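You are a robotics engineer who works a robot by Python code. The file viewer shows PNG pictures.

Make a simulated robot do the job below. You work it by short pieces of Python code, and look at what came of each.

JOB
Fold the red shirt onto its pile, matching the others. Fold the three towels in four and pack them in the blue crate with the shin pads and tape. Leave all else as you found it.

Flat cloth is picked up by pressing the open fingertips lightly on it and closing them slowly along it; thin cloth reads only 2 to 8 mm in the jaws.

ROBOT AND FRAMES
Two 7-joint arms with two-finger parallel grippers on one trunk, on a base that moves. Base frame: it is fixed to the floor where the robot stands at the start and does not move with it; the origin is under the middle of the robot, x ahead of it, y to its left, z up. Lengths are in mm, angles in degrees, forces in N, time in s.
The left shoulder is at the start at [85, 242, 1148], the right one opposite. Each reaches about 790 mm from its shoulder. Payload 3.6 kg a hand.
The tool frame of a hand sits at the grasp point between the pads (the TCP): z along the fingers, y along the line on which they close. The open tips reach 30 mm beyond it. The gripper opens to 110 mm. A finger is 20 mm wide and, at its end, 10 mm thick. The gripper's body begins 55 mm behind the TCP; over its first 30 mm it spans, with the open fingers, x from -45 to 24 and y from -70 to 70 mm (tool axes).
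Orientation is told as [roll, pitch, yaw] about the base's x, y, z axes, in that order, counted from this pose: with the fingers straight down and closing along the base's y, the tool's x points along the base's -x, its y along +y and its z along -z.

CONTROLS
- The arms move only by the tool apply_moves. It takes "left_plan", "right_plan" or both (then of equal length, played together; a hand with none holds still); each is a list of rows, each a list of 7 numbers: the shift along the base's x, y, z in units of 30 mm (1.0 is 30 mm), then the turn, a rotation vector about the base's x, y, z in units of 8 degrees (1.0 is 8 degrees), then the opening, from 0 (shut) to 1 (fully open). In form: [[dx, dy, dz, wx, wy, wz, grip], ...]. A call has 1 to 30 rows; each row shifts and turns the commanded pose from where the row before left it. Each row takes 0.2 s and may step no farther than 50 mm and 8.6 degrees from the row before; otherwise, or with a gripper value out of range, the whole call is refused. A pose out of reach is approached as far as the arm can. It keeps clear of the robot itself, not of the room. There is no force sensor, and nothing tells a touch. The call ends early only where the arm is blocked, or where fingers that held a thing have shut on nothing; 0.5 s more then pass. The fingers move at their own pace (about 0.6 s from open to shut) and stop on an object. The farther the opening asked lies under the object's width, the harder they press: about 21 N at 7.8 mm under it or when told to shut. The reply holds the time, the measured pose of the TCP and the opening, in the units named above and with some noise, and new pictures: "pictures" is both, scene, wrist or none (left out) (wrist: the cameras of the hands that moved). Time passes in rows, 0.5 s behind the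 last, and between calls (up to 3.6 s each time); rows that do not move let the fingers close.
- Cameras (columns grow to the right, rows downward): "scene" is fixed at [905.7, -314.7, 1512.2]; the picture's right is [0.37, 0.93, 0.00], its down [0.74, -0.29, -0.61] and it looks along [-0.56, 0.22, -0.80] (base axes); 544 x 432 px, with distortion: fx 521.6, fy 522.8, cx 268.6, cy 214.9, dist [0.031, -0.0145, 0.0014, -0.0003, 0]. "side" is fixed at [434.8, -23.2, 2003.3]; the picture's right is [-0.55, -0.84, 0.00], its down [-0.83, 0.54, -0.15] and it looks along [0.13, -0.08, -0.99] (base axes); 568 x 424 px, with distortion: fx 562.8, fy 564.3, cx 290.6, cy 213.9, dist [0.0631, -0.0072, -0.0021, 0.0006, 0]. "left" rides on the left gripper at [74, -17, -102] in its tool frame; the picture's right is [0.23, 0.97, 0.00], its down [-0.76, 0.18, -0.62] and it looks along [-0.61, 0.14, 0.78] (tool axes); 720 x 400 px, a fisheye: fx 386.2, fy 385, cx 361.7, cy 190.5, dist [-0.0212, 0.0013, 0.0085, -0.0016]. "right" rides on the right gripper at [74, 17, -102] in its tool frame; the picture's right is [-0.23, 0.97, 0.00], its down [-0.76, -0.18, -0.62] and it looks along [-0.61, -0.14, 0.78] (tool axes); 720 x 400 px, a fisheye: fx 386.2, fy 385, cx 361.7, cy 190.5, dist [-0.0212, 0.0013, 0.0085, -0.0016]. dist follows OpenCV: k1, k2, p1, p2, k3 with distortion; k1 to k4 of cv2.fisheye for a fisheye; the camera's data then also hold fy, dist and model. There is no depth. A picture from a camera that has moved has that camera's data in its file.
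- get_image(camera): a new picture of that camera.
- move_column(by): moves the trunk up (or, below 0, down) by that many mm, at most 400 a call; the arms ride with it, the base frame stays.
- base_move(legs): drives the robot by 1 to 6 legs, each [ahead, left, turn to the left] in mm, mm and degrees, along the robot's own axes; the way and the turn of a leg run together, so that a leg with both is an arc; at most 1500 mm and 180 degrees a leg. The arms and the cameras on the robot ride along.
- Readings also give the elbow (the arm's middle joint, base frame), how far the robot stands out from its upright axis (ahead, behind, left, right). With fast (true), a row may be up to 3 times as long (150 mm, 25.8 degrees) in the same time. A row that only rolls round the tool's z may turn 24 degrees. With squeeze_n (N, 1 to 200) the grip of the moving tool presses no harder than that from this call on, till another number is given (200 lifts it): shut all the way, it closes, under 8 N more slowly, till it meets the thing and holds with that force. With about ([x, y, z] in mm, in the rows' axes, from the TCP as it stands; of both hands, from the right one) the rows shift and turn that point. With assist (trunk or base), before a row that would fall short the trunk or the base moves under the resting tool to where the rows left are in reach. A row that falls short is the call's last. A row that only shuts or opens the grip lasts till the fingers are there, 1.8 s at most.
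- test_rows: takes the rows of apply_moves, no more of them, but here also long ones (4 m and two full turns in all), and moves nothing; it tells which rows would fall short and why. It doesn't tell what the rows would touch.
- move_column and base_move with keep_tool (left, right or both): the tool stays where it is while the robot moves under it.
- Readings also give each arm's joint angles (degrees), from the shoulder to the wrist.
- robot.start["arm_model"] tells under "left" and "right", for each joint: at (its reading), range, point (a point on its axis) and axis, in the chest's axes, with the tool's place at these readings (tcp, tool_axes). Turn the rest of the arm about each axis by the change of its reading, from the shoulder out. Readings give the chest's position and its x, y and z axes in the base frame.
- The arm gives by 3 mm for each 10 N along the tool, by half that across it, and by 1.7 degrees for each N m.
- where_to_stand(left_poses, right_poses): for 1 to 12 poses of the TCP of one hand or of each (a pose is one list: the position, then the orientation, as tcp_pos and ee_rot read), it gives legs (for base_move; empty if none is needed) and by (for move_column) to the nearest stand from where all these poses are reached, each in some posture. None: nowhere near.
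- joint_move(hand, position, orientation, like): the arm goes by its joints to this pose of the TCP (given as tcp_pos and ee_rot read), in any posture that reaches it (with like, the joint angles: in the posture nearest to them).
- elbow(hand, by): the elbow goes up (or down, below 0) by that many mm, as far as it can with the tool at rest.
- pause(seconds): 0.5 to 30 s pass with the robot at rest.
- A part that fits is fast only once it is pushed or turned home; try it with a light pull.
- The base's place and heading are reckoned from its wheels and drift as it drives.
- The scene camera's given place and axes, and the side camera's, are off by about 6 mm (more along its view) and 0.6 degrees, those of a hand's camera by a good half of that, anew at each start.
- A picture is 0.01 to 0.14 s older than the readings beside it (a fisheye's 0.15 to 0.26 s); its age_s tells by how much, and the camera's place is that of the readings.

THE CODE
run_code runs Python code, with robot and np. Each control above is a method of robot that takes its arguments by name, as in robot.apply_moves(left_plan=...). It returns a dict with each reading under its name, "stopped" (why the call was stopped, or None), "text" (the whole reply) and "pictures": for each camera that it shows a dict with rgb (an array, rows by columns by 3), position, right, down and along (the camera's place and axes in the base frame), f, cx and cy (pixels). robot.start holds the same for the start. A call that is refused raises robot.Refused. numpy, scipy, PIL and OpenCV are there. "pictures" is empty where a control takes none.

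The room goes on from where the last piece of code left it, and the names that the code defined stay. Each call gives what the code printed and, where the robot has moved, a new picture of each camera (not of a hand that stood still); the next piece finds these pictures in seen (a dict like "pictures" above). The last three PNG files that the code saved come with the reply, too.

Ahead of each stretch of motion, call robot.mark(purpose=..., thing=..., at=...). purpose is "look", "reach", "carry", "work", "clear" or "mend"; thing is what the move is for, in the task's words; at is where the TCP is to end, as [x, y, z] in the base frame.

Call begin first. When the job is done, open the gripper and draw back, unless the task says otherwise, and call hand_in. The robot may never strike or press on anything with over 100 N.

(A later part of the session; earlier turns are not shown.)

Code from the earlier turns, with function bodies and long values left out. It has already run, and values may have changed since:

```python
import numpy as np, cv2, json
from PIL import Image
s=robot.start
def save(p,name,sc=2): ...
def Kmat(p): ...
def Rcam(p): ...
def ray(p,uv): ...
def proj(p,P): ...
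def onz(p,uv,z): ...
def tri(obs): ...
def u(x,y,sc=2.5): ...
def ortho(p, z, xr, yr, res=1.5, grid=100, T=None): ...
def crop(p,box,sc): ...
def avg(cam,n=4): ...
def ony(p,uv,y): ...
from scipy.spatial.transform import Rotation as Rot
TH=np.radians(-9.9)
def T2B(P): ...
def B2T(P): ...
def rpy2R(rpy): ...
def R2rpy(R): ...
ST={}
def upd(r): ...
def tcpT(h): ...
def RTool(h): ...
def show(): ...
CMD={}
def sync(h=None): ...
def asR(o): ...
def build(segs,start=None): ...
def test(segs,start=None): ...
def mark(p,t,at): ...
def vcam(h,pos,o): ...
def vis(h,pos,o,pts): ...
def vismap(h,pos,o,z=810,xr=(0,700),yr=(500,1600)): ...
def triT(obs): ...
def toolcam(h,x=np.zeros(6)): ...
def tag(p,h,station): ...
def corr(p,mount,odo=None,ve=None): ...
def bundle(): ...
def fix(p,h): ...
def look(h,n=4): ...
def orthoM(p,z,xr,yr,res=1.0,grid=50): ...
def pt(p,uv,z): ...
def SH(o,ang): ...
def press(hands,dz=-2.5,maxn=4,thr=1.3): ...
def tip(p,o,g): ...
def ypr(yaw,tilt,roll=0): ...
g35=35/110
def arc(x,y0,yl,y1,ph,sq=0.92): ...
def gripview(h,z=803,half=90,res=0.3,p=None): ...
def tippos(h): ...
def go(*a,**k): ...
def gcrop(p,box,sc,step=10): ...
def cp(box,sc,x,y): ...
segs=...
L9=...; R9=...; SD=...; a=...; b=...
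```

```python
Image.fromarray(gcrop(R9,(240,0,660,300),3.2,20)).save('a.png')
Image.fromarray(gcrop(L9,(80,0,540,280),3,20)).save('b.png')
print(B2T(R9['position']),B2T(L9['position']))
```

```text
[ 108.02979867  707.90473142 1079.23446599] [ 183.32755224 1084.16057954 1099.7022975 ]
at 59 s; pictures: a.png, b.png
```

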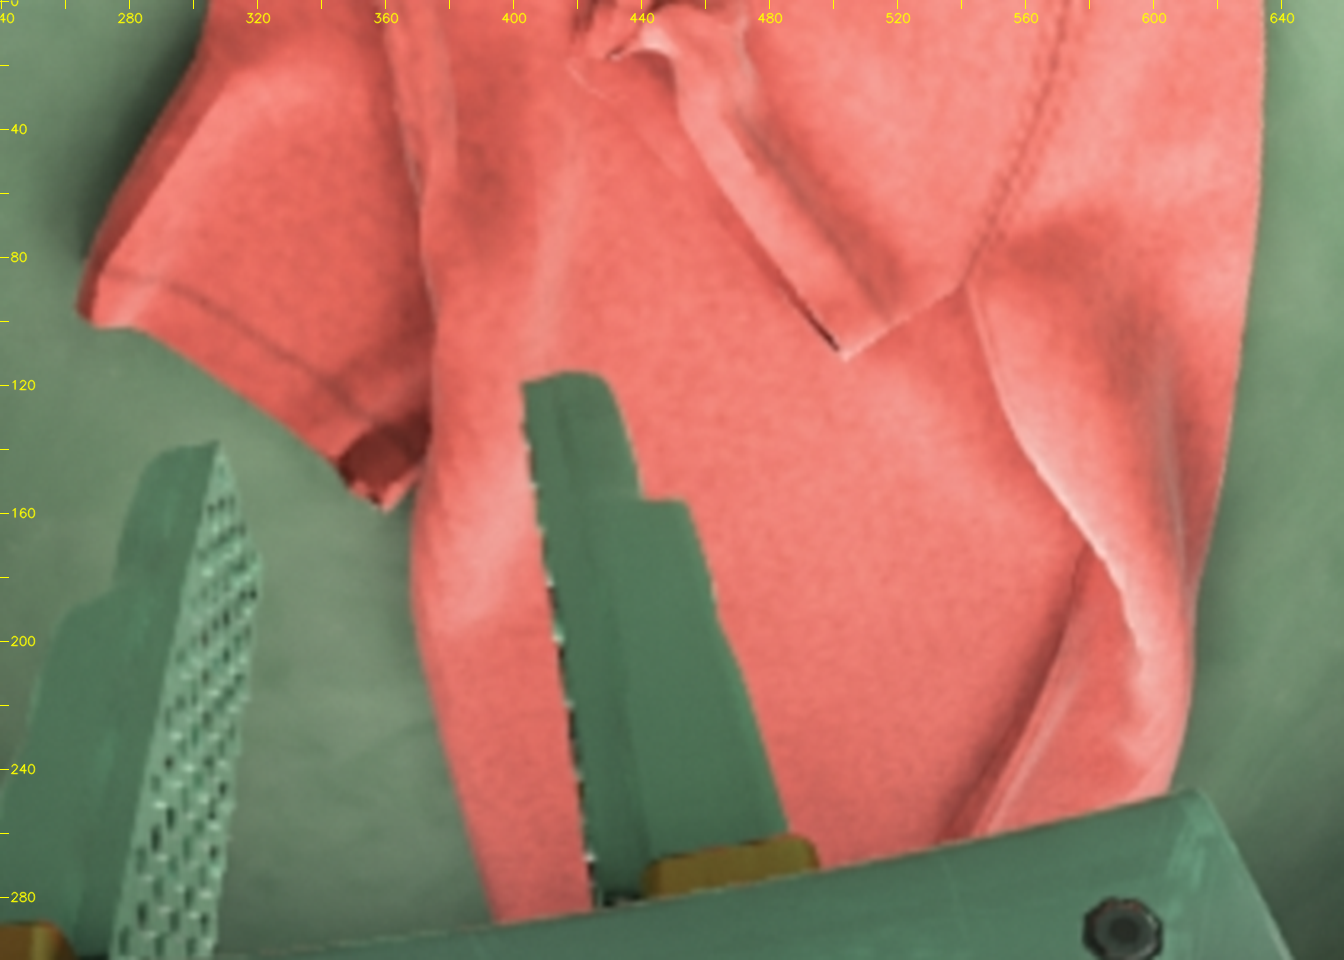

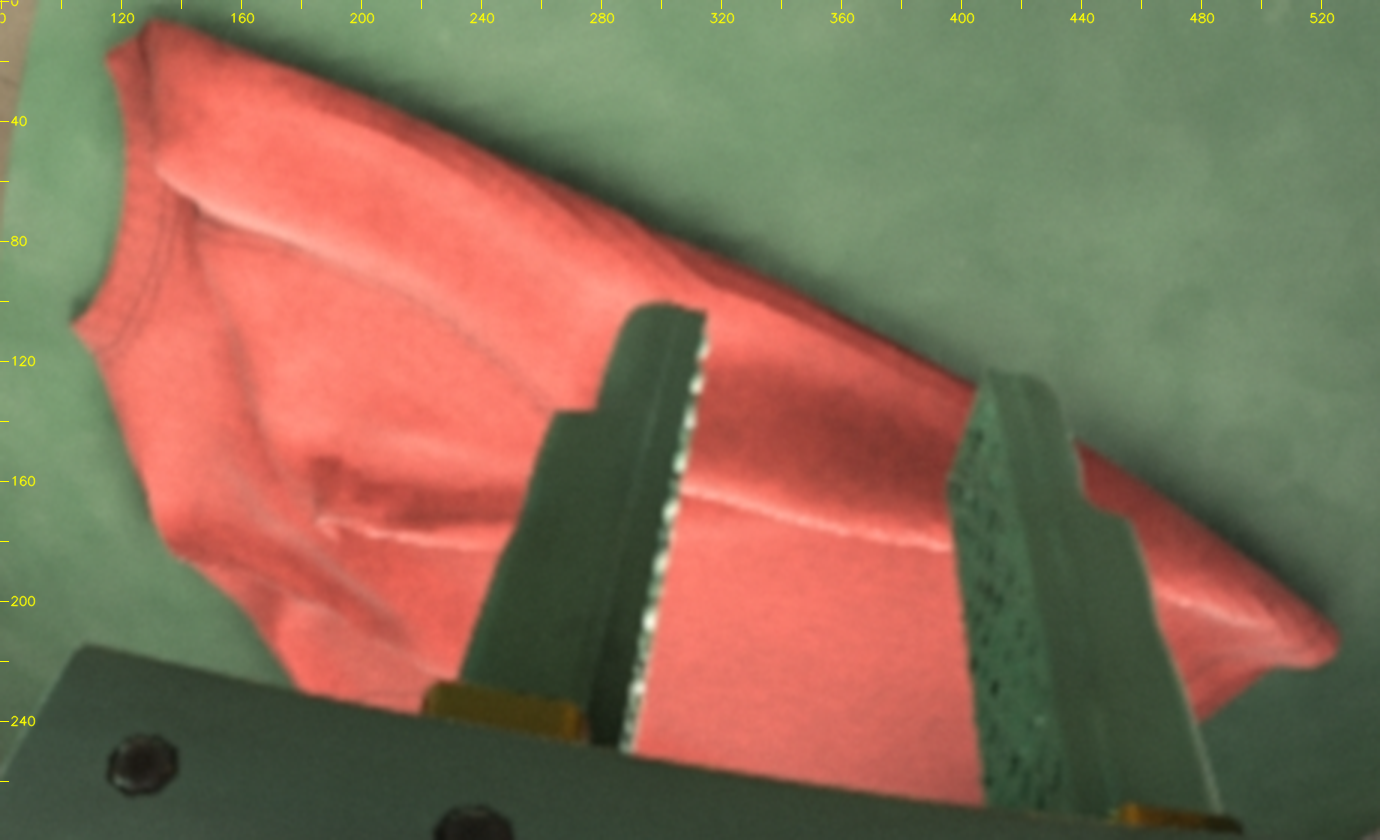

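```python
def shifted(segs,d):
    out=[]
    for sg in segs:
        q=dict(sg)
        for h in('left','right'):
            if q.get(h) is not None and q[h][0] is not None: q[h]=(np.array(q[h][0],float)-[d[0],d[1],0],q[h][1],q[h][2])
        out.append(q)
    return out
tl=36; HX=510
appR=[dict(right=tip([430,660,920],ypr(0,tl),g35),left=tip([210,780,930],ypr(-20,0),40/110)),
      dict(right=tip([503,674,850],ypr(0,tl),g35),left=tip([201,640,860],ypr(0,0),40/110)),
      dict(right=tip([HX,674,815],ypr(0,tl),g35),left=tip([200,618,825],ypr(0,0),40/110),step=22)]
def foldR():
    return [dict(right=tip([HX,687,806],ypr(0,tl),0),left=tip([176,588,822],ypr(0,0),0),step=25),
        dict(right=tip([HX,690,818],ypr(0,tl),0),left=tip([168,592,865],ypr(0,0),0),step=25)]+\
       [dict(right=tip(np.array(arc(HX,688,728,763,ph,1.0))+[0,0,4],ypr(0,tl),0),left=tip(arc(168,578,722,858,ph,0.88),ypr(0,0,-45*max(0,ph-50)/130),0),step=28) for ph in (55,80,105,130,152,170)]
for dy in (-95,-110):
    test(shifted(appR+foldR(),(0,dy)))
```

```text
33 rows: left hand would fall short: row 8 (row 8: the arm would meet the other arm; short by 29.0 mm and 0.0 degrees; another posture of the arm reaches the last pose; with assist the robot looks for a place from which the rows are in reach)
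33 rows: left hand would fall short: row 7, 8, 9, 10 (row 7: the arm would meet the other arm; short by 10.0 mm and 0.0 degrees; another posture of the arm reaches the last pose; with assist the robot looks for a place from which the rows are in reach)
right hand would fall short: row 8, 9 (row 8: the arm would meet the other arm; short by 8.0 mm and 0.0 degrees; another posture of the arm reaches the last pose; with assist the robot looks for a place from which the rows are in reach)
at 59 s; pictures: scene, side
```

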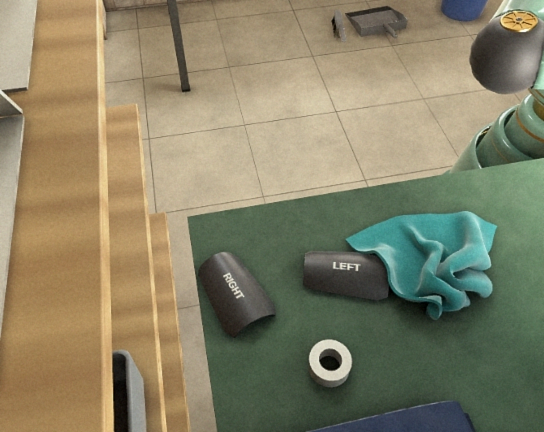

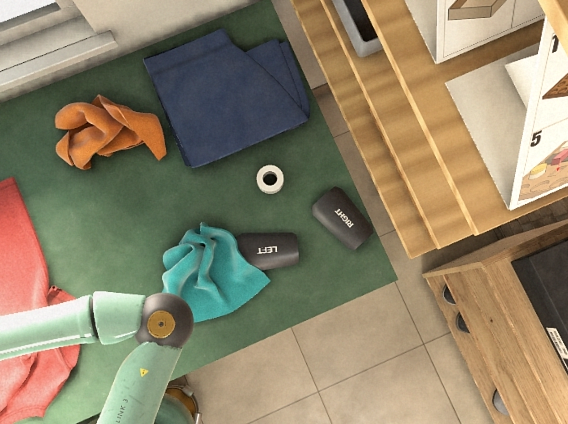

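```python
def foldR():
    return [dict(right=tip([HX,687,810],ypr(0,tl),0),left=tip([182,612,835],ypr(0,0,-8),0),step=25),
        dict(right=tip([HX,691,822],ypr(0,tl),0),left=tip([170,606,878],ypr(0,0,-12),0),step=25)]+\
       [dict(right=tip(np.array(arc(HX,688,728,763,ph,1.0))+[0,0,4],ypr(0,tl),0),left=tip(arc(168,578,722,858,ph,0.92),ypr(0,0,-12-33*max(0,ph-50)/130),0),step=28) for ph in (55,80,105,130,152,170)]
for dy in (-80,-95):
    test(shifted(appR+foldR(),(0,dy)))
```

```text
31 rows: left hand would fall short: row 8 (row 8: the arm would meet the other arm; short by 42.0 mm and 4.0 degrees; another posture of the arm reaches the last pose; with assist the robot looks for a place from which the rows are in reach)
31 rows: left hand would fall short: row 8 (row 8: the arm would meet the other arm; short by 28.0 mm and 3.0 degrees; another posture of the arm reaches the last pose; with assist the robot looks for a place from which the rows are in reach)
at 59 s; pictures: scene, side
```

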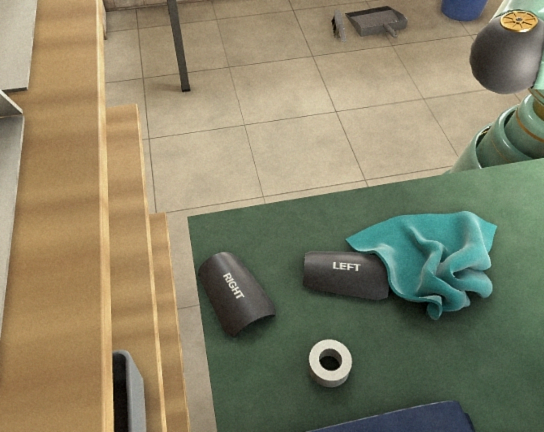

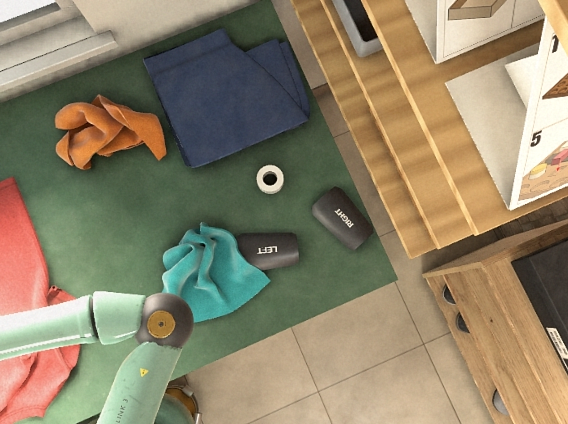

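```python
def tseg(segs,start=None):
    return test([dict(sg,step=1e4,rstep=1e3,n=1) for sg in segs],start)
tseg(shifted(appR+foldR(),(0,-95)))
for sg in foldR(): print(sg['left'][0].round(),sg['right'][0].round())
```

```text
11 rows: left hand would fall short: row 5 (row 5: the arm would meet the other arm; short by 28.0 mm and 3.0 degrees; another posture of the arm reaches the last pose; with assist the robot looks for a place from which the rows are in reach)
[182. 616. 865.] [500. 687. 840.]
[170. 612. 907.] [500. 691. 852.]
[168. 648. 941.] [500. 706. 870.]
[168. 708. 961.] [500. 721. 877.]
[168. 771. 958.] [500. 738. 877.]
[168. 827. 931.] [500. 751. 870.]
[168. 862. 892.] [500. 760. 860.]
[168. 877. 854.] [500. 763. 850.]
at 59 s; pictures: scene, side
```

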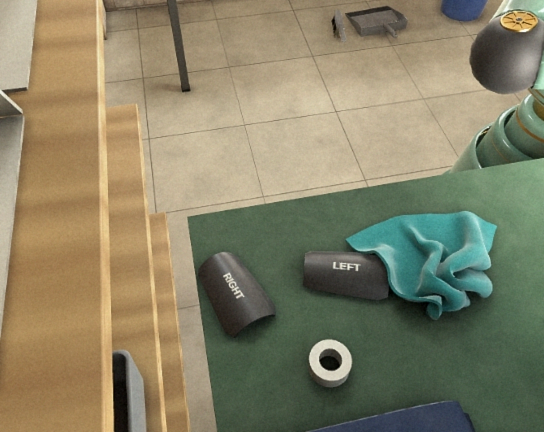

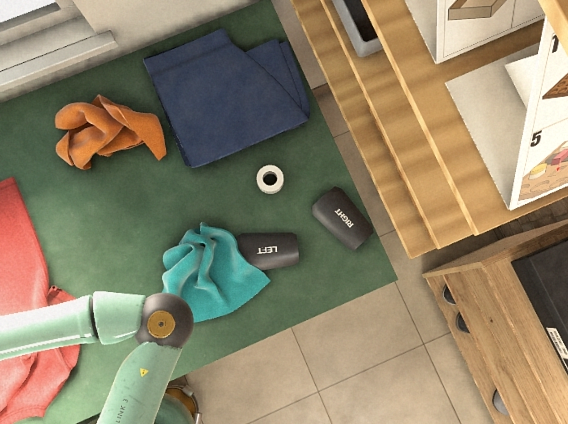

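```python
def foldR(r1=-18,r2=-32,y2=612):
    return [dict(right=tip([HX,687,810],ypr(0,tl),0),left=tip([180,606,830],ypr(0,0,r1),0),step=25),
        dict(right=tip([HX,691,822],ypr(0,tl),0),left=tip([170,y2,878],ypr(0,0,r2),0),step=25)]+\
       [dict(right=tip(np.array(arc(HX,688,728,763,ph,1.0))+[0,0,4],ypr(0,tl),0),left=tip(arc(168,578,722,858,ph,0.92),ypr(0,0,r2+(-46-r2)*max(0,ph-55)/115),0),step=28) for ph in (58,80,105,130,152,170)]
for a in [(-18,-32,612),(-20,-35,606),(-15,-28,622)]:
    tseg(shifted(appR+foldR(*a),(0,-90)))
```

```text
11 rows: every row is in reach
11 rows: every row is in reach
11 rows: every row is in reach
at 59 s; pictures: scene, side
```

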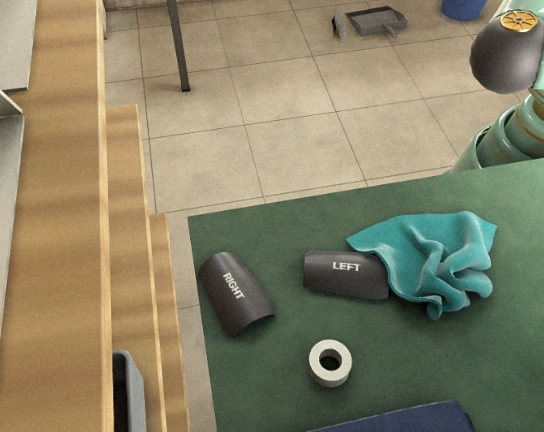

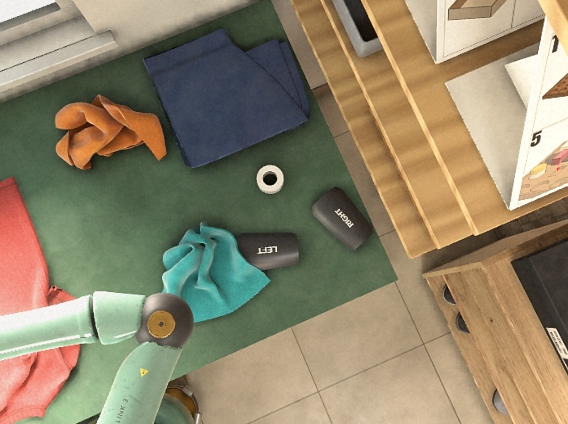

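```python
def drive(Xt,Yt,hd=0,**kw):
    x,y,h=ST['robot x, y, heading']; d=T2B([Xt,Yt,0])[:2]-[x,y]; turn=hd+np.degrees(TH)-h
    if abs(turn)<0.6: turn=0.
    a=np.radians(h+turn/2); k=1 if turn==0 else np.radians(turn/2)/np.sin(np.radians(turn/2))
    leg=[float(k*(d[0]*np.cos(a)+d[1]*np.sin(a))),float(k*(-d[0]*np.sin(a)+d[1]*np.cos(a))),float(turn)]
    r=upd(robot.base_move(legs=[leg],**kw)); sync(); show(); return r
mark('reach','red shirt',[500,674,835])
drive(-212,788)
if 'every row' in tseg(appR):
    go(appR)
    Image.fromarray(np.hstack([gripview('left',805),gripview('right')])).save('a.png')
```

```text
t 60.0 stopped None baseT [-208.3  786.3] -0.4 chest [341.5, 561.7, 1151.7]
left T [ 230.4  917.9 1010.7] rpyT [  0.   -8.2 -70. ] w 34.8 q [100.1, 41.9, -79.7, 118.4, 129.4, -110.6, 42.9] elbT [ 129. 1213. 1152.]
right T [184.8 598.5 984.8] rpyT [ 0.2  0.  -0.1] w 34.8 q [94.1, 49.3, -77.3, 128.0, 133.9, -122.1, 120.3] elbT [  98.  325. 1130.]
3 rows: every row is in reach
t 63.1 stopped None baseT [-208.3  786.4] -0.4 chest [341.2, 560.7, 1152.7]
left T [199.2 616.3 855.8] rpyT [0.2 0.2 0.1] w 40.8 q [94.4, -19.6, -104.2, 66.8, 117.0, -91.7, 114.8] elbT [ 159.  895. 1113.]
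right T [500.1 673.1 844.3] rpyT [  0.1 -36.    0. ] w 34.8 q [74.5, 12.7, -70.2, 58.9, 55.6, -73.1, 69.4] elbT [ 157.  500. 1023.]
 err left [-0.8 -1.7  0.8] [0.2 0.2 0.1]
 err right [ 0.1 -0.9 -0.6] [ 0.1 -0.   0.1]
at 63 s; pictures: scene, right, left, side, a.png
```

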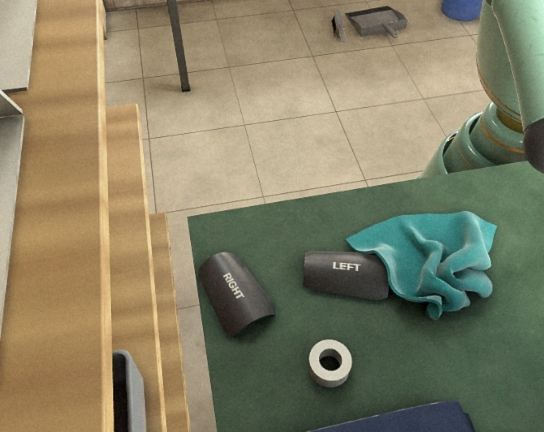

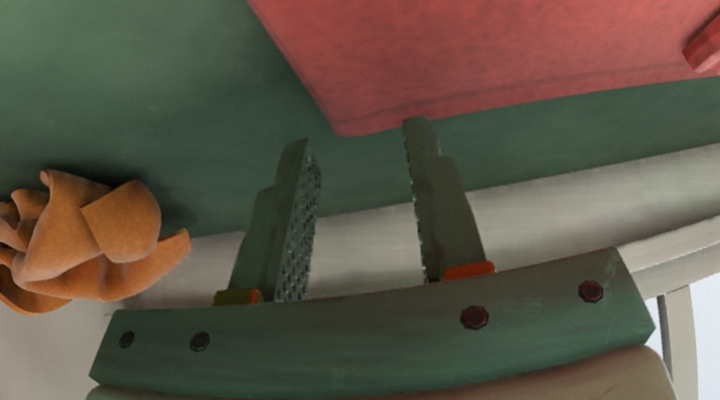

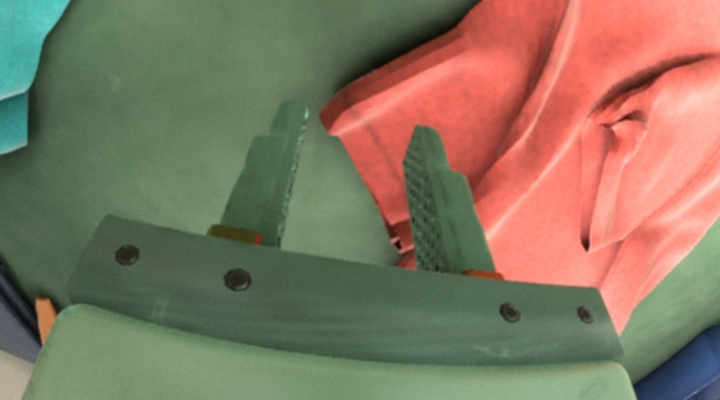

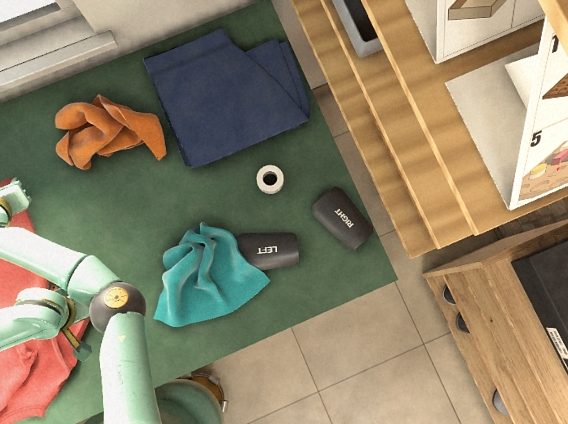

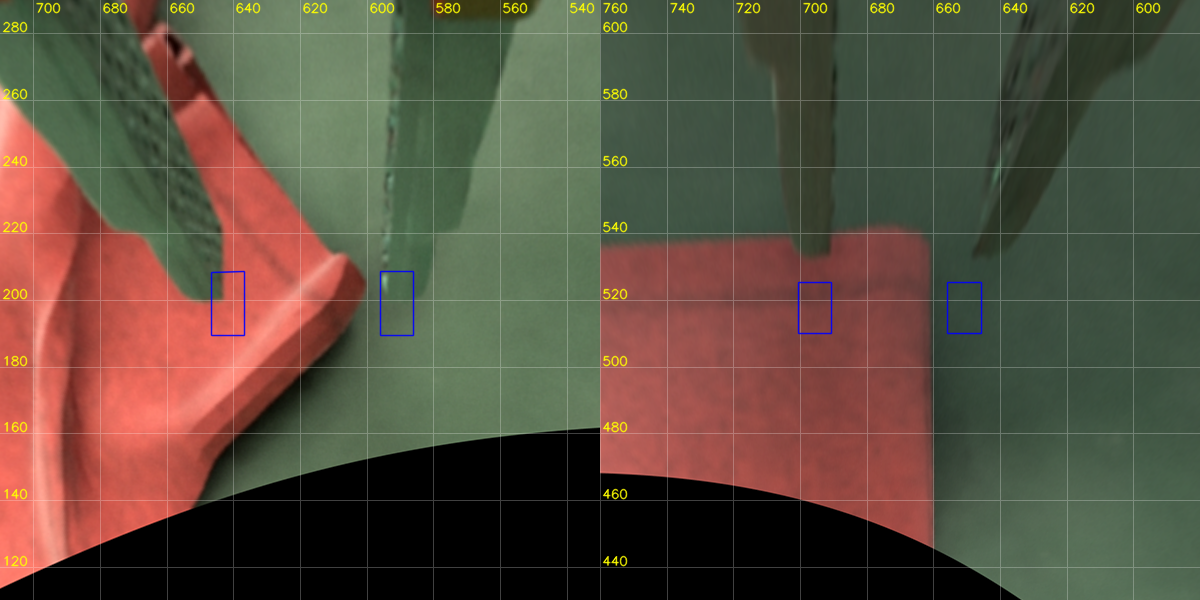

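```python
go([dict(right=tip([HX,674,800.5],ypr(0,tl),g35),left=tip([197,616,801],ypr(0,0),40/110),step=9)],quiet=True)
print(tippos('left'),tippos('right'))
zl=min(801,tippos('left')[2]-2); zr=min(801.5,tippos('right')[2]-2.5)
go([dict(right=tip([HX,688,zr],ypr(0,tl),0),left=tip([197,629,zl],ypr(0,0),0),n=6),dict(left=(None,None,0))])
print(tippos('left'),tippos('right'))
Image.fromarray(np.vstack([crop(look('right',1),(110,0,610,320),2),crop(look('left',1),(100,0,600,320),2)])).save('a.png')
```

```text
EXTRA {'left hand out of reach, approached as far as the arm can': 'row 2 (row 2: the arm would meet the other arm; short by 6.0 mm and 0.0 degrees)', "left joints allow a turn about the tool's z of": [290.0, -60.0], "right joints allow a turn about the tool's z of": [80.0, -250.0]}
[198.88257842 616.62246964 815.09976545] [509.88835762 673.06271721 804.74567814]
t 66.2 stopped None baseT [-208.3  786.4] -0.4 chest [342.0, 560.7, 1151.8]
left T [199.1 628.7 845.1] rpyT [0.1 0.2 0.1] w 1.9 q [93.8, -17.2, -105.0, 70.1, 115.3, -90.3, 115.4] elbT [ 164.  907. 1108.]
right T [500.3 687.2 835.9] rpyT [  0.3 -35.8  -0.2] w 0.0 q [81.8, 11.8, -86.9, 56.4, 63.2, -65.8, 74.9] elbT [ 169.  507. 1051.]
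 err left [ 2.1 -0.3 14.1] [0.1 0.2 0.1]
 err right [ 0.2 -0.8  4.5] [ 0.2  0.2 -0. ]
[199.10237358 628.74070755 815.09976545] [510.13557177 687.37101017 806.01132105]
at 67 s; pictures: scene, right, left, side, a.png
```

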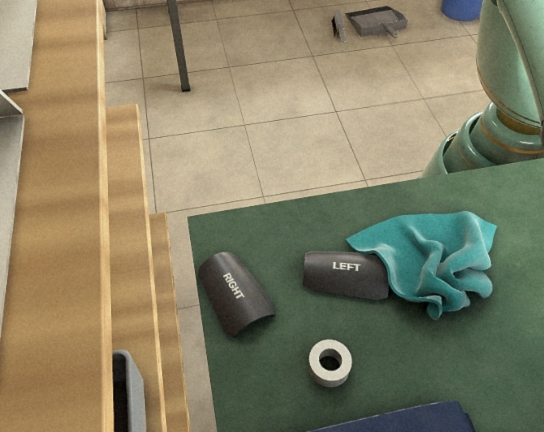

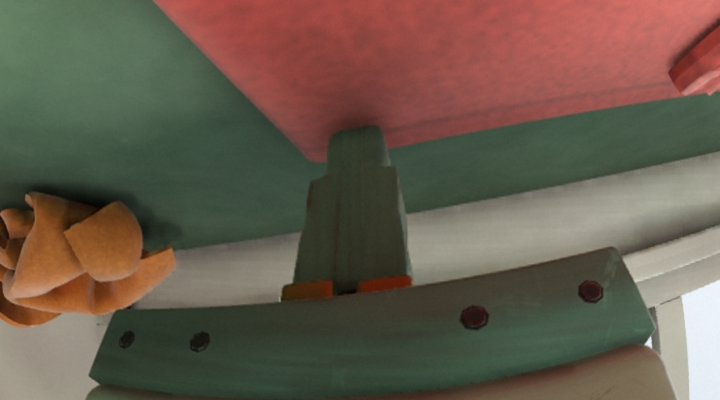

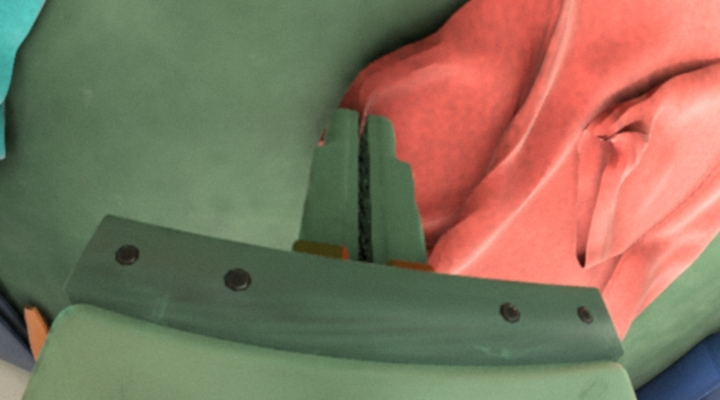

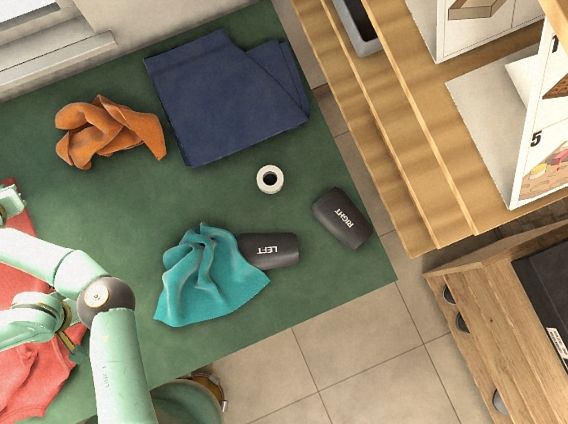

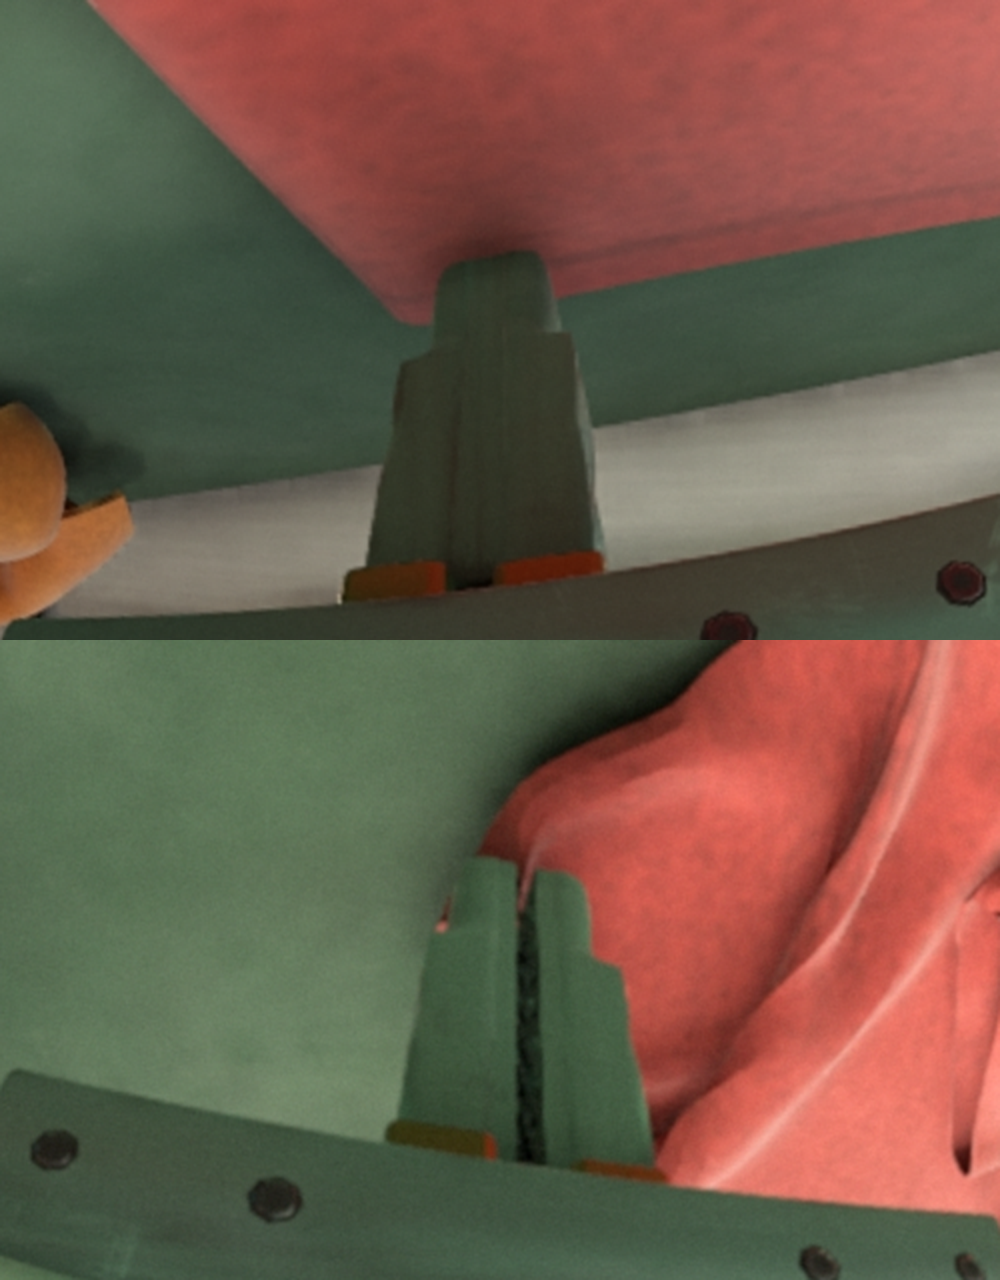

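```python
def go(segs,pictures='none',quiet=False,**kw):
    rows,cur=build(segs); n=len(next(iter(rows.values())))
    k=int(np.ceil(n/30)); m=int(np.ceil(n/k))
    for i in range(0,n,m):
        a={h+'_plan':v[i:i+m] for h,v in rows.items()}
        if pictures!='none' and i+m>=n: a['pictures']=pictures
        r=upd(robot.apply_moves(**a,**kw))
        extra={k2:v for k2,v in r.items() if k2 not in s and k2!='pictures' and 'allow a turn' not in k2}
        if extra: print('EXTRA',extra)
        if r['stopped'] or any('out of reach' in k2 for k2 in extra):
            print('STOPPED',r['stopped'])
            for h in rows: CMD[h]=(tcpT(h),RTool(h),rows[h][min(i+m,n)-1][6])
            show(); raise RuntimeError('stopped')
    CMD.update(cur)
    if not quiet:
        show()
        for h in rows: print(' err',h,(tcpT(h)-CMD[h][0]).round(1),Rot.from_matrix(RTool(h)@CMD[h][1].T).as_rotvec(degrees=True).round(1))
    return r
sync()
mark('mend','red shirt',[500,674,832])
segs=[dict(right=tip([HX,686,812],ypr(0,tl),0)),dict(right=tip([HX,673,812],ypr(0,tl),g35),n=2),dict(right=tip([HX,673,800.5],ypr(0,tl),g35),n=2)]
if 'every row' in test(segs):
    go(segs); print(tippos('right'))
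```

```text
5 rows: every row is in reach
t 68.1 stopped None baseT [-208.3  786.4] -0.4 chest [341.3, 560.7, 1152.0]
left T [198.7 628.6 845.4] rpyT [0.1 0.2 0.1] w 1.9 q [93.8, -17.2, -105.0, 70.1, 115.3, -90.3, 115.3] elbT [ 164.  907. 1108.]
right T [499.7 673.1 832.6] rpyT [ -0.1 -36.2   0. ] w 34.8 q [81.2, 13.7, -86.6, 57.7, 62.3, -65.2, 74.3] elbT [ 167.  496. 1048.]
 err right [-0.3  0.1  2.2] [-0.1 -0.2 -0.1]
[509.7610137  673.08563618 802.78047367]
at 68 s; pictures: scene, right, side
```

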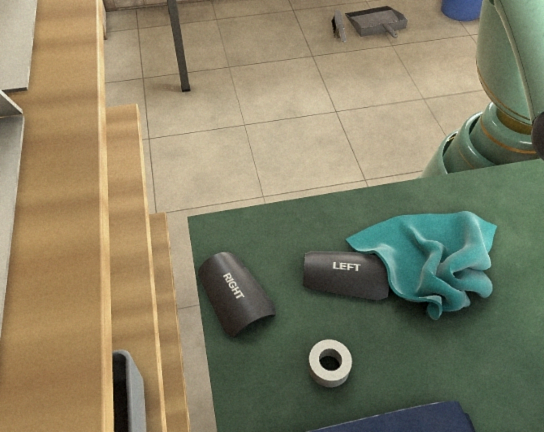

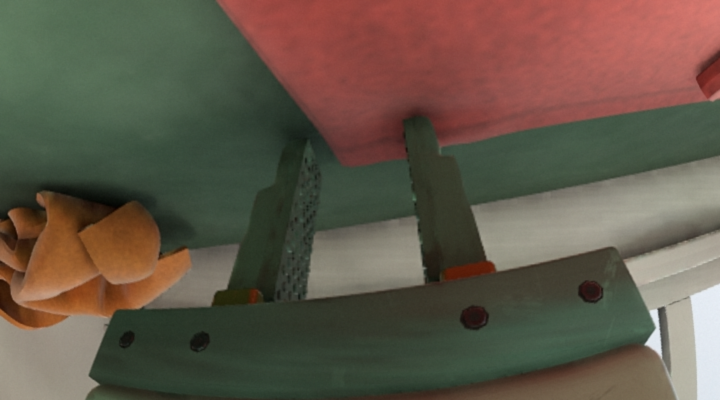

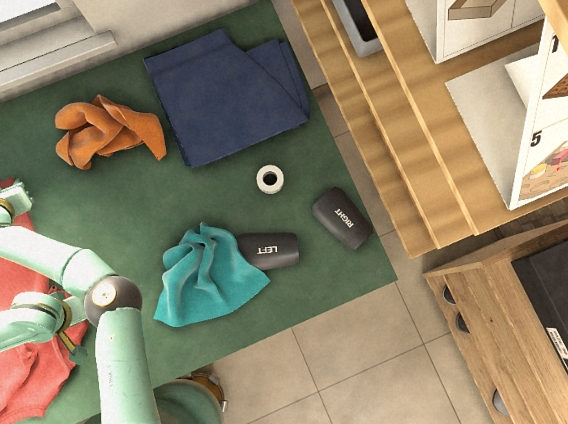

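```python
go([dict(right=tip([HX,687,800],ypr(0,tl),0),n=6),dict(right=(None,None,0))])
print(tippos('right'))
def foldR(r1=-18,r2=-32,y2=615):
    return [dict(right=tip([HX,688,811],ypr(0,tl),0),left=tip([182,610,836],ypr(0,0,r1),0),step=25),
        dict(right=tip([HX,692,823],ypr(0,tl),0),left=tip([170,y2,878],ypr(0,0,r2),0),step=25)]+\
       [dict(right=tip(np.array(arc(HX,688,728,763,ph,1.0))+[0,0,4],ypr(0,tl),0),left=tip(arc(168,578,722,850,ph,0.92),ypr(0,0,r2+(-46-r2)*max(0,ph-55)/115),0),step=28) for ph in (58,80,105,130,152,168)]
test(foldR())
```

```text
t 73.5 stopped None baseT [-208.3  786.3] -0.5 chest [341.3, 560.6, 1151.9]
left T [198.6 628.5 845.3] rpyT [0.1 0.2 0.1] w 1.9 q [93.8, -17.2, -105.0, 70.1, 115.3, -90.3, 115.3] elbT [ 164.  907. 1108.]
right T [499.9 685.  832.7] rpyT [ -0.5 -36.5   0.1] w 2.4 q [81.2, 11.8, -86.6, 56.4, 61.5, -65.8, 75.4] elbT [ 169.  507. 1047.]
 err right [-0.2 -2.   2.8] [-0.4 -0.5 -0.2]
[510.07246899 684.7980387  802.93439596]
19 rows: every row is in reach
at 74 s; pictures: scene, right, side
```

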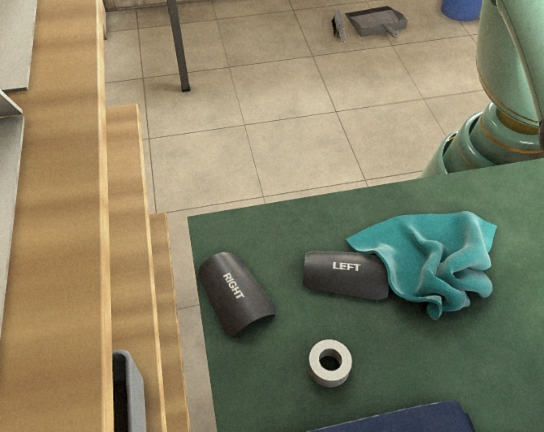

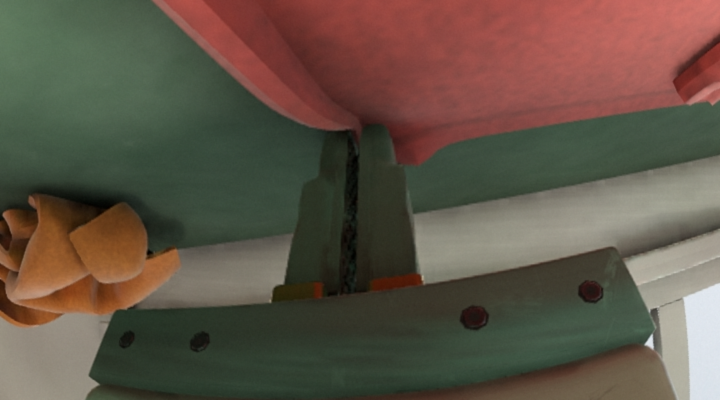

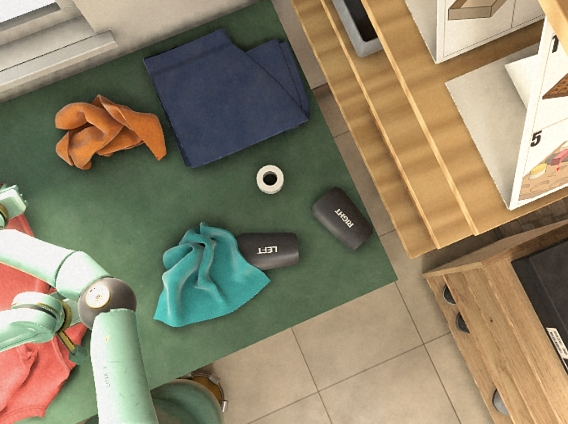

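```python
mark('work','red shirt',[168,870,850])
go(foldR())
SD=look('side',2); R9,L9=look('right',1),look('left',1)
a=orthoM(L9,808,(0,600),(550,1000),0.75); b=orthoM(SD,808,(0,600),(550,1000),0.75)
Image.fromarray(np.hstack([a,b])).save('b.png')
Image.fromarray(orthoM(R9,808,(400,600),(600,950),0.5)).save('a.png')
```

```text
EXTRA {'stopped in row 17 (left hand)': 'the held thing left the tool; the commanded pose is now the measured one'}
STOPPED stopped in row 17 (left hand): the held thing left the tool; the commanded pose is now the measured one
t 77.3 stopped stopped in row 17 (left hand): the held thing left the tool; the commanded pose is now the measured one baseT [-208.3  786.5] -0.4 chest [341.6, 561.0, 1151.6]
left T [167.7 847.2 901.5] rpyT [-42.8  -0.2  -0. ] w 0.0 q [79.6, 51.3, -89.3, 128.6, 94.8, -51.7, 86.9] elbT [  82. 1252. 1071.]
right T [498.9 756.7 863.1] rpyT [ -0.3 -36.2   0.2] w 2.4 q [84.5, 1.2, -86.5, 49.0, 64.5, -70.4, 77.8] elbT [ 176.  565. 1064.]
Traceback (most recent call last):
  File "code50", line 3, in <module>
    go(foldR())
    ~~^^^^^^^^^
  File "code48", line 14, in go
    show(); raise RuntimeError('stopped')
            ^^^^^^^^^^^^^^^^^^^^^^^^^^^^^
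RuntimeError: stopped
at 77 s; pictures: scene, right, left, side
```

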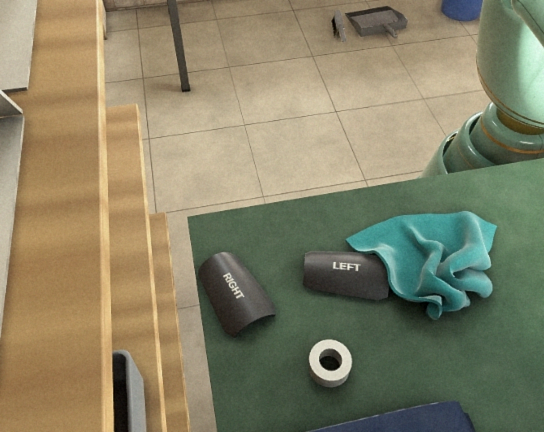

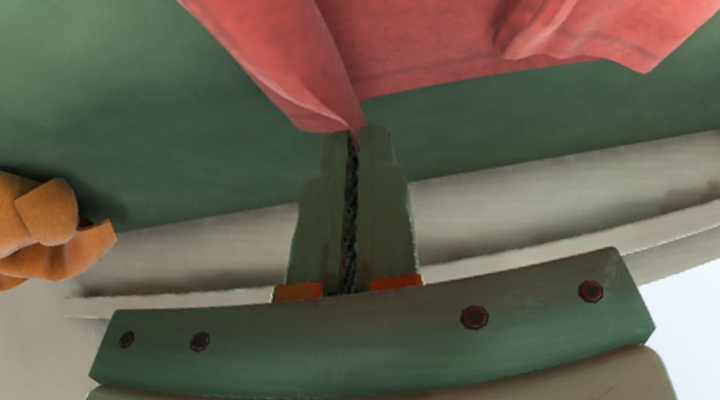

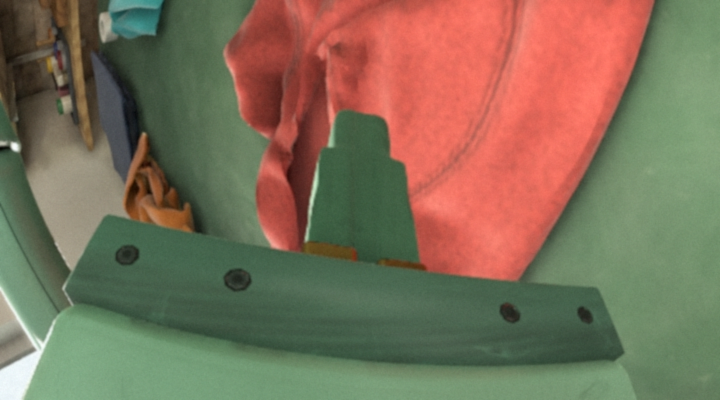

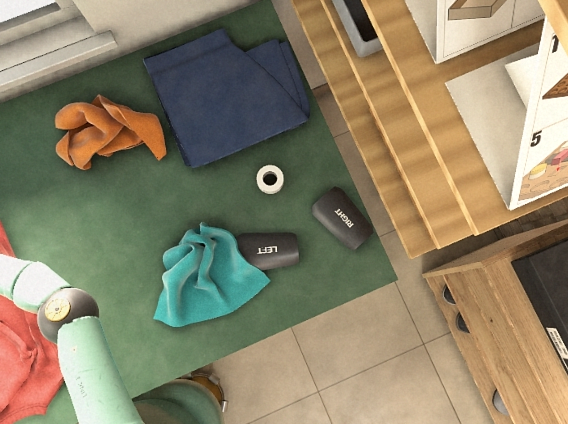

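```python
SD=look('side',3); R9,L9=look('right',1),look('left',3)
a=orthoM(L9,808,(0,600),(550,1000),0.75); b=orthoM(SD,808,(0,600),(550,1000),0.75)
Image.fromarray(np.hstack([a,b])).save('b.png')
Image.fromarray(gcrop(L9,(180,0,460,260),3.6,20)).save('a.png')
```

```text
at 78 s; pictures: b.png, a.png
```

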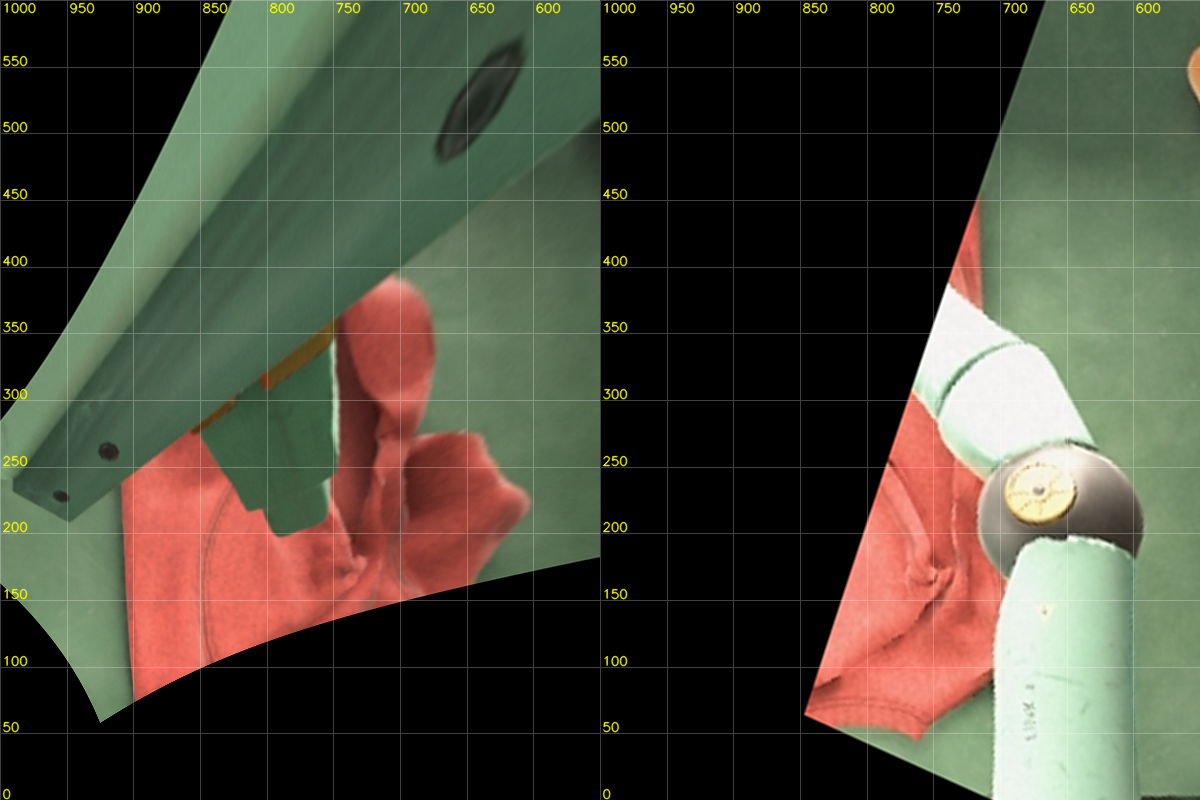

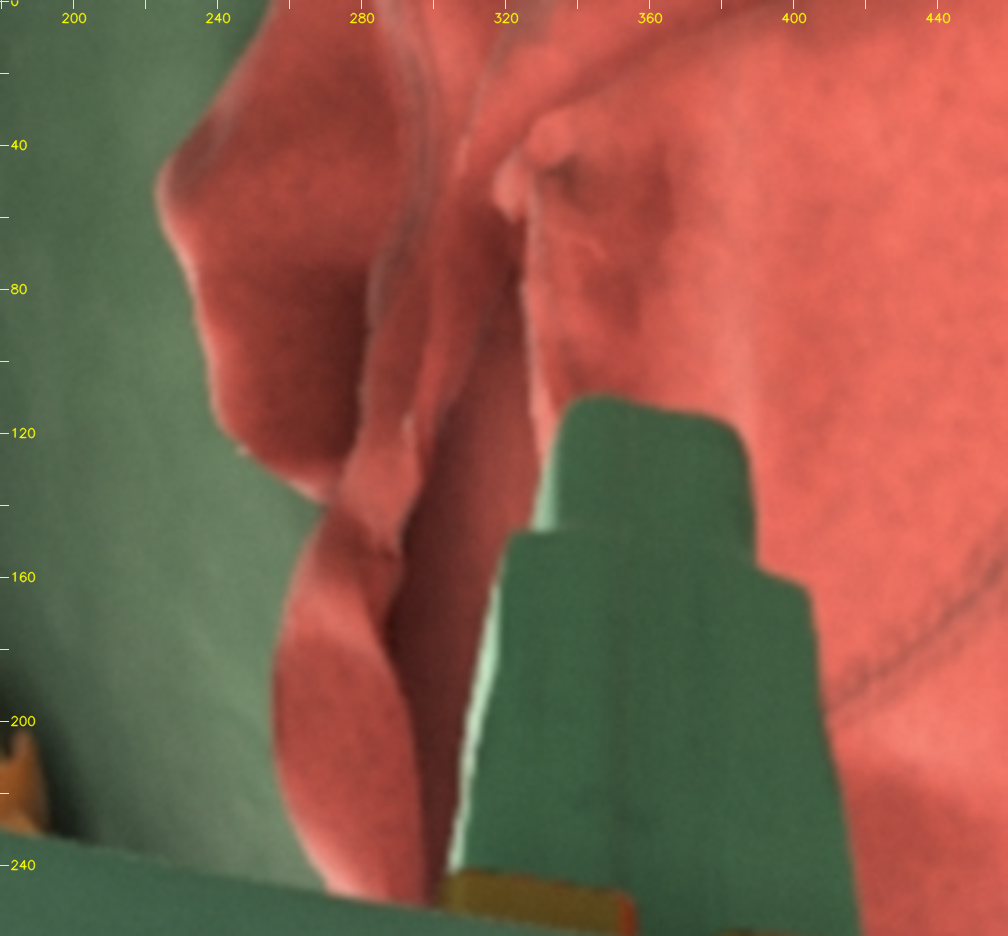

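```python
print(pt(R9,(299,130),812),pt(R9,(180,0),812),pt(R9,(648,73),808),pt(R9,(719,10),808))
mark('work','red shirt',[500,766,842])
segs=[dict(right=tip([HX,766,811],ypr(0,tl+1),0),left=([215,930,960],ypr(-20,0,-15),g35),step=30)]
if 'every row' in test(segs):
    go(segs); R9=look('right',1); SD=look('side',2)
    Image.fromarray(np.hstack([orthoM(R9,808,(300,600),(600,950),0.5),orthoM(SD,808,(300,600),(600,950),0.5)])).save('a.png')
```

```text
[543.17848385 724.09028322 812.        ] [444.22524885 721.59103644 812.        ] [545.76540431 914.22582066 808.        ] [487.97436624 929.34407971 808.        ]
5 rows: every row is in reach
t 79.7 stopped None baseT [-208.3  786.4] -0.4 chest [342.1, 560.9, 1151.4]
left T [216.3 930.  960.5] rpyT [-15.1  -0.1 -20. ] w 35.0 q [102.7, 48.0, -93.4, 118.2, 127.2, -90.8, 76.0] elbT [ 109. 1238. 1155.]
right T [500.1 764.8 840.9] rpyT [  0.1 -37.2  -0.1] w 2.4 q [82.4, -1.4, -87.3, 44.7, 61.1, -66.1, 77.4] elbT [ 171.  579. 1053.]
 err left [1.3 0.  0.5] [-0.1 -0.1 -0. ]
 err right [ 0.5 -1.2  0.2] [ 0.1 -0.2 -0. ]
at 80 s; pictures: scene, right, left, side, a.png
```

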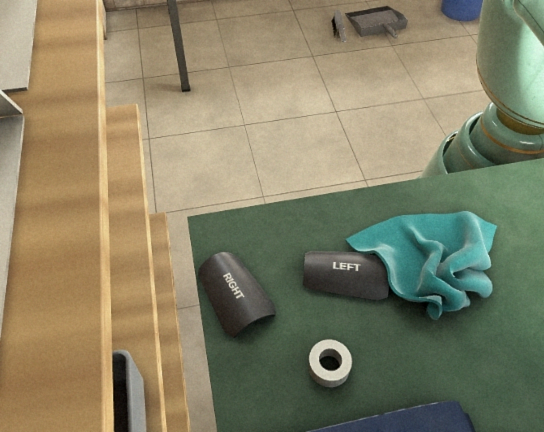

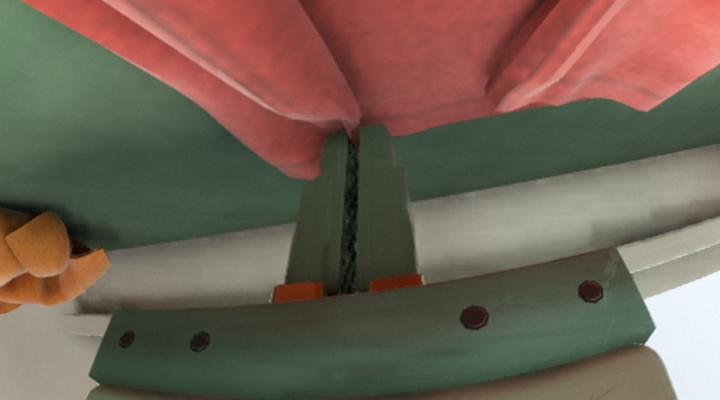

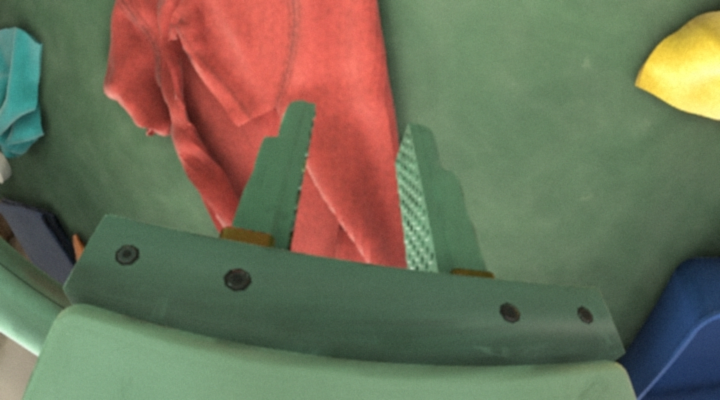

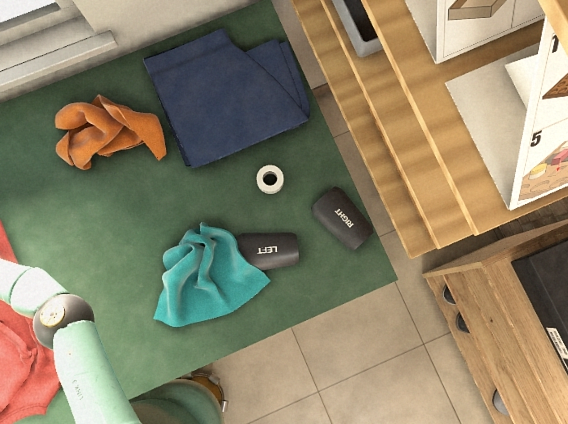

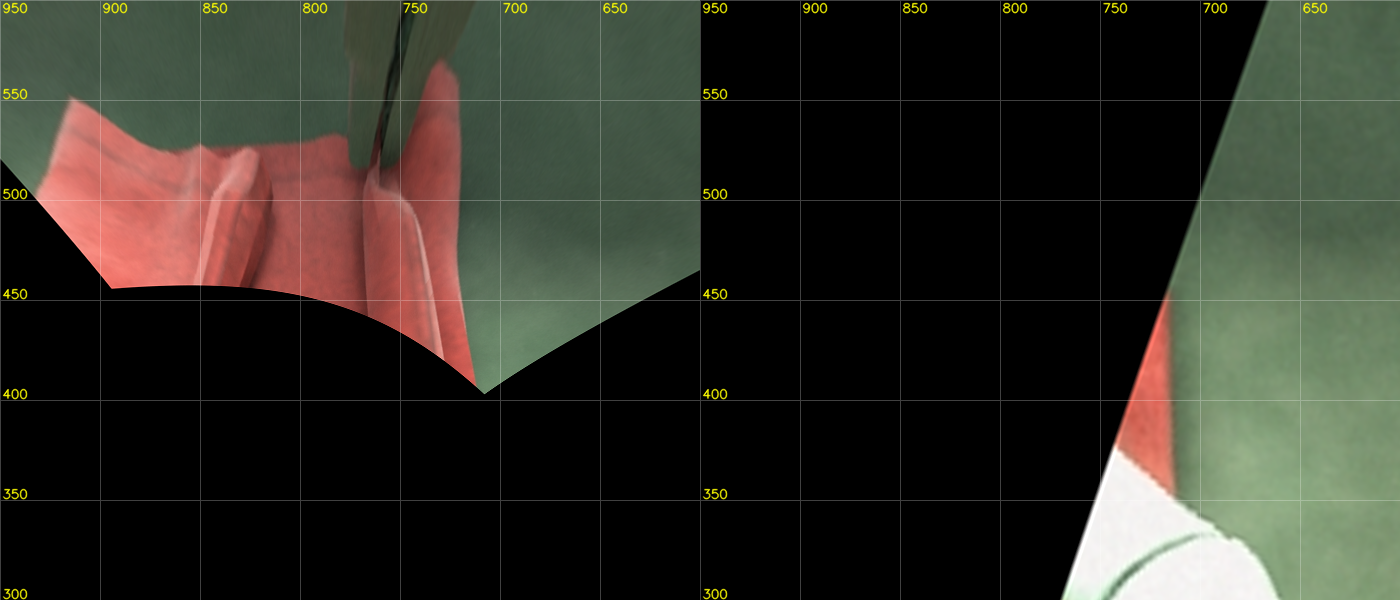

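```python
segs=[dict(right=tip([HX,778,811],ypr(0,tl+2),0),n=2),
      dict(right=tip([HX-2,796,812],ypr(0,tl+4),24/110),n=3),
      dict(right=tip([HX-12,798,842],ypr(0,tl+3),24/110),n=2),
      dict(right=tip([330,700,900],ypr(0,15),50/110)),
      dict(right=tip([190,622,880],ypr(0,0),50/110))]
if 'every row' in test(segs):
    go(segs[:3],quiet=True); mark('mend','red shirt',[200,620,832]); go(segs[3:])
    R10=look('right',2); L10=look('left',2)
    Image.fromarray(np.hstack([orthoM(R10,812,(50,400),(520,870),0.5),orthoM(L10,812,(150,500),(580,930),0.5)])).save('a.png')
```

```text
16 rows: every row is in reach
t 83.8 stopped None baseT [-208.3  786.4] -0.4 chest [342.2, 560.8, 1151.4]
left T [216.3 930.  960.4] rpyT [-15.1   0.  -20. ] w 35.0 q [102.7, 48.0, -93.4, 118.2, 127.2, -90.8, 76.0] elbT [ 109. 1238. 1155.]
right T [189.9 621.1 910.6] rpyT [ 0.2 -0.4  0.2] w 50.2 q [90.6, 45.3, -88.6, 125.7, 115.6, -108.4, 114.6] elbT [ 110.  341. 1108.]
 err right [-0.1 -0.9  0.6] [ 0.2 -0.4  0.2]
at 84 s; pictures: scene, right, side, a.png
```

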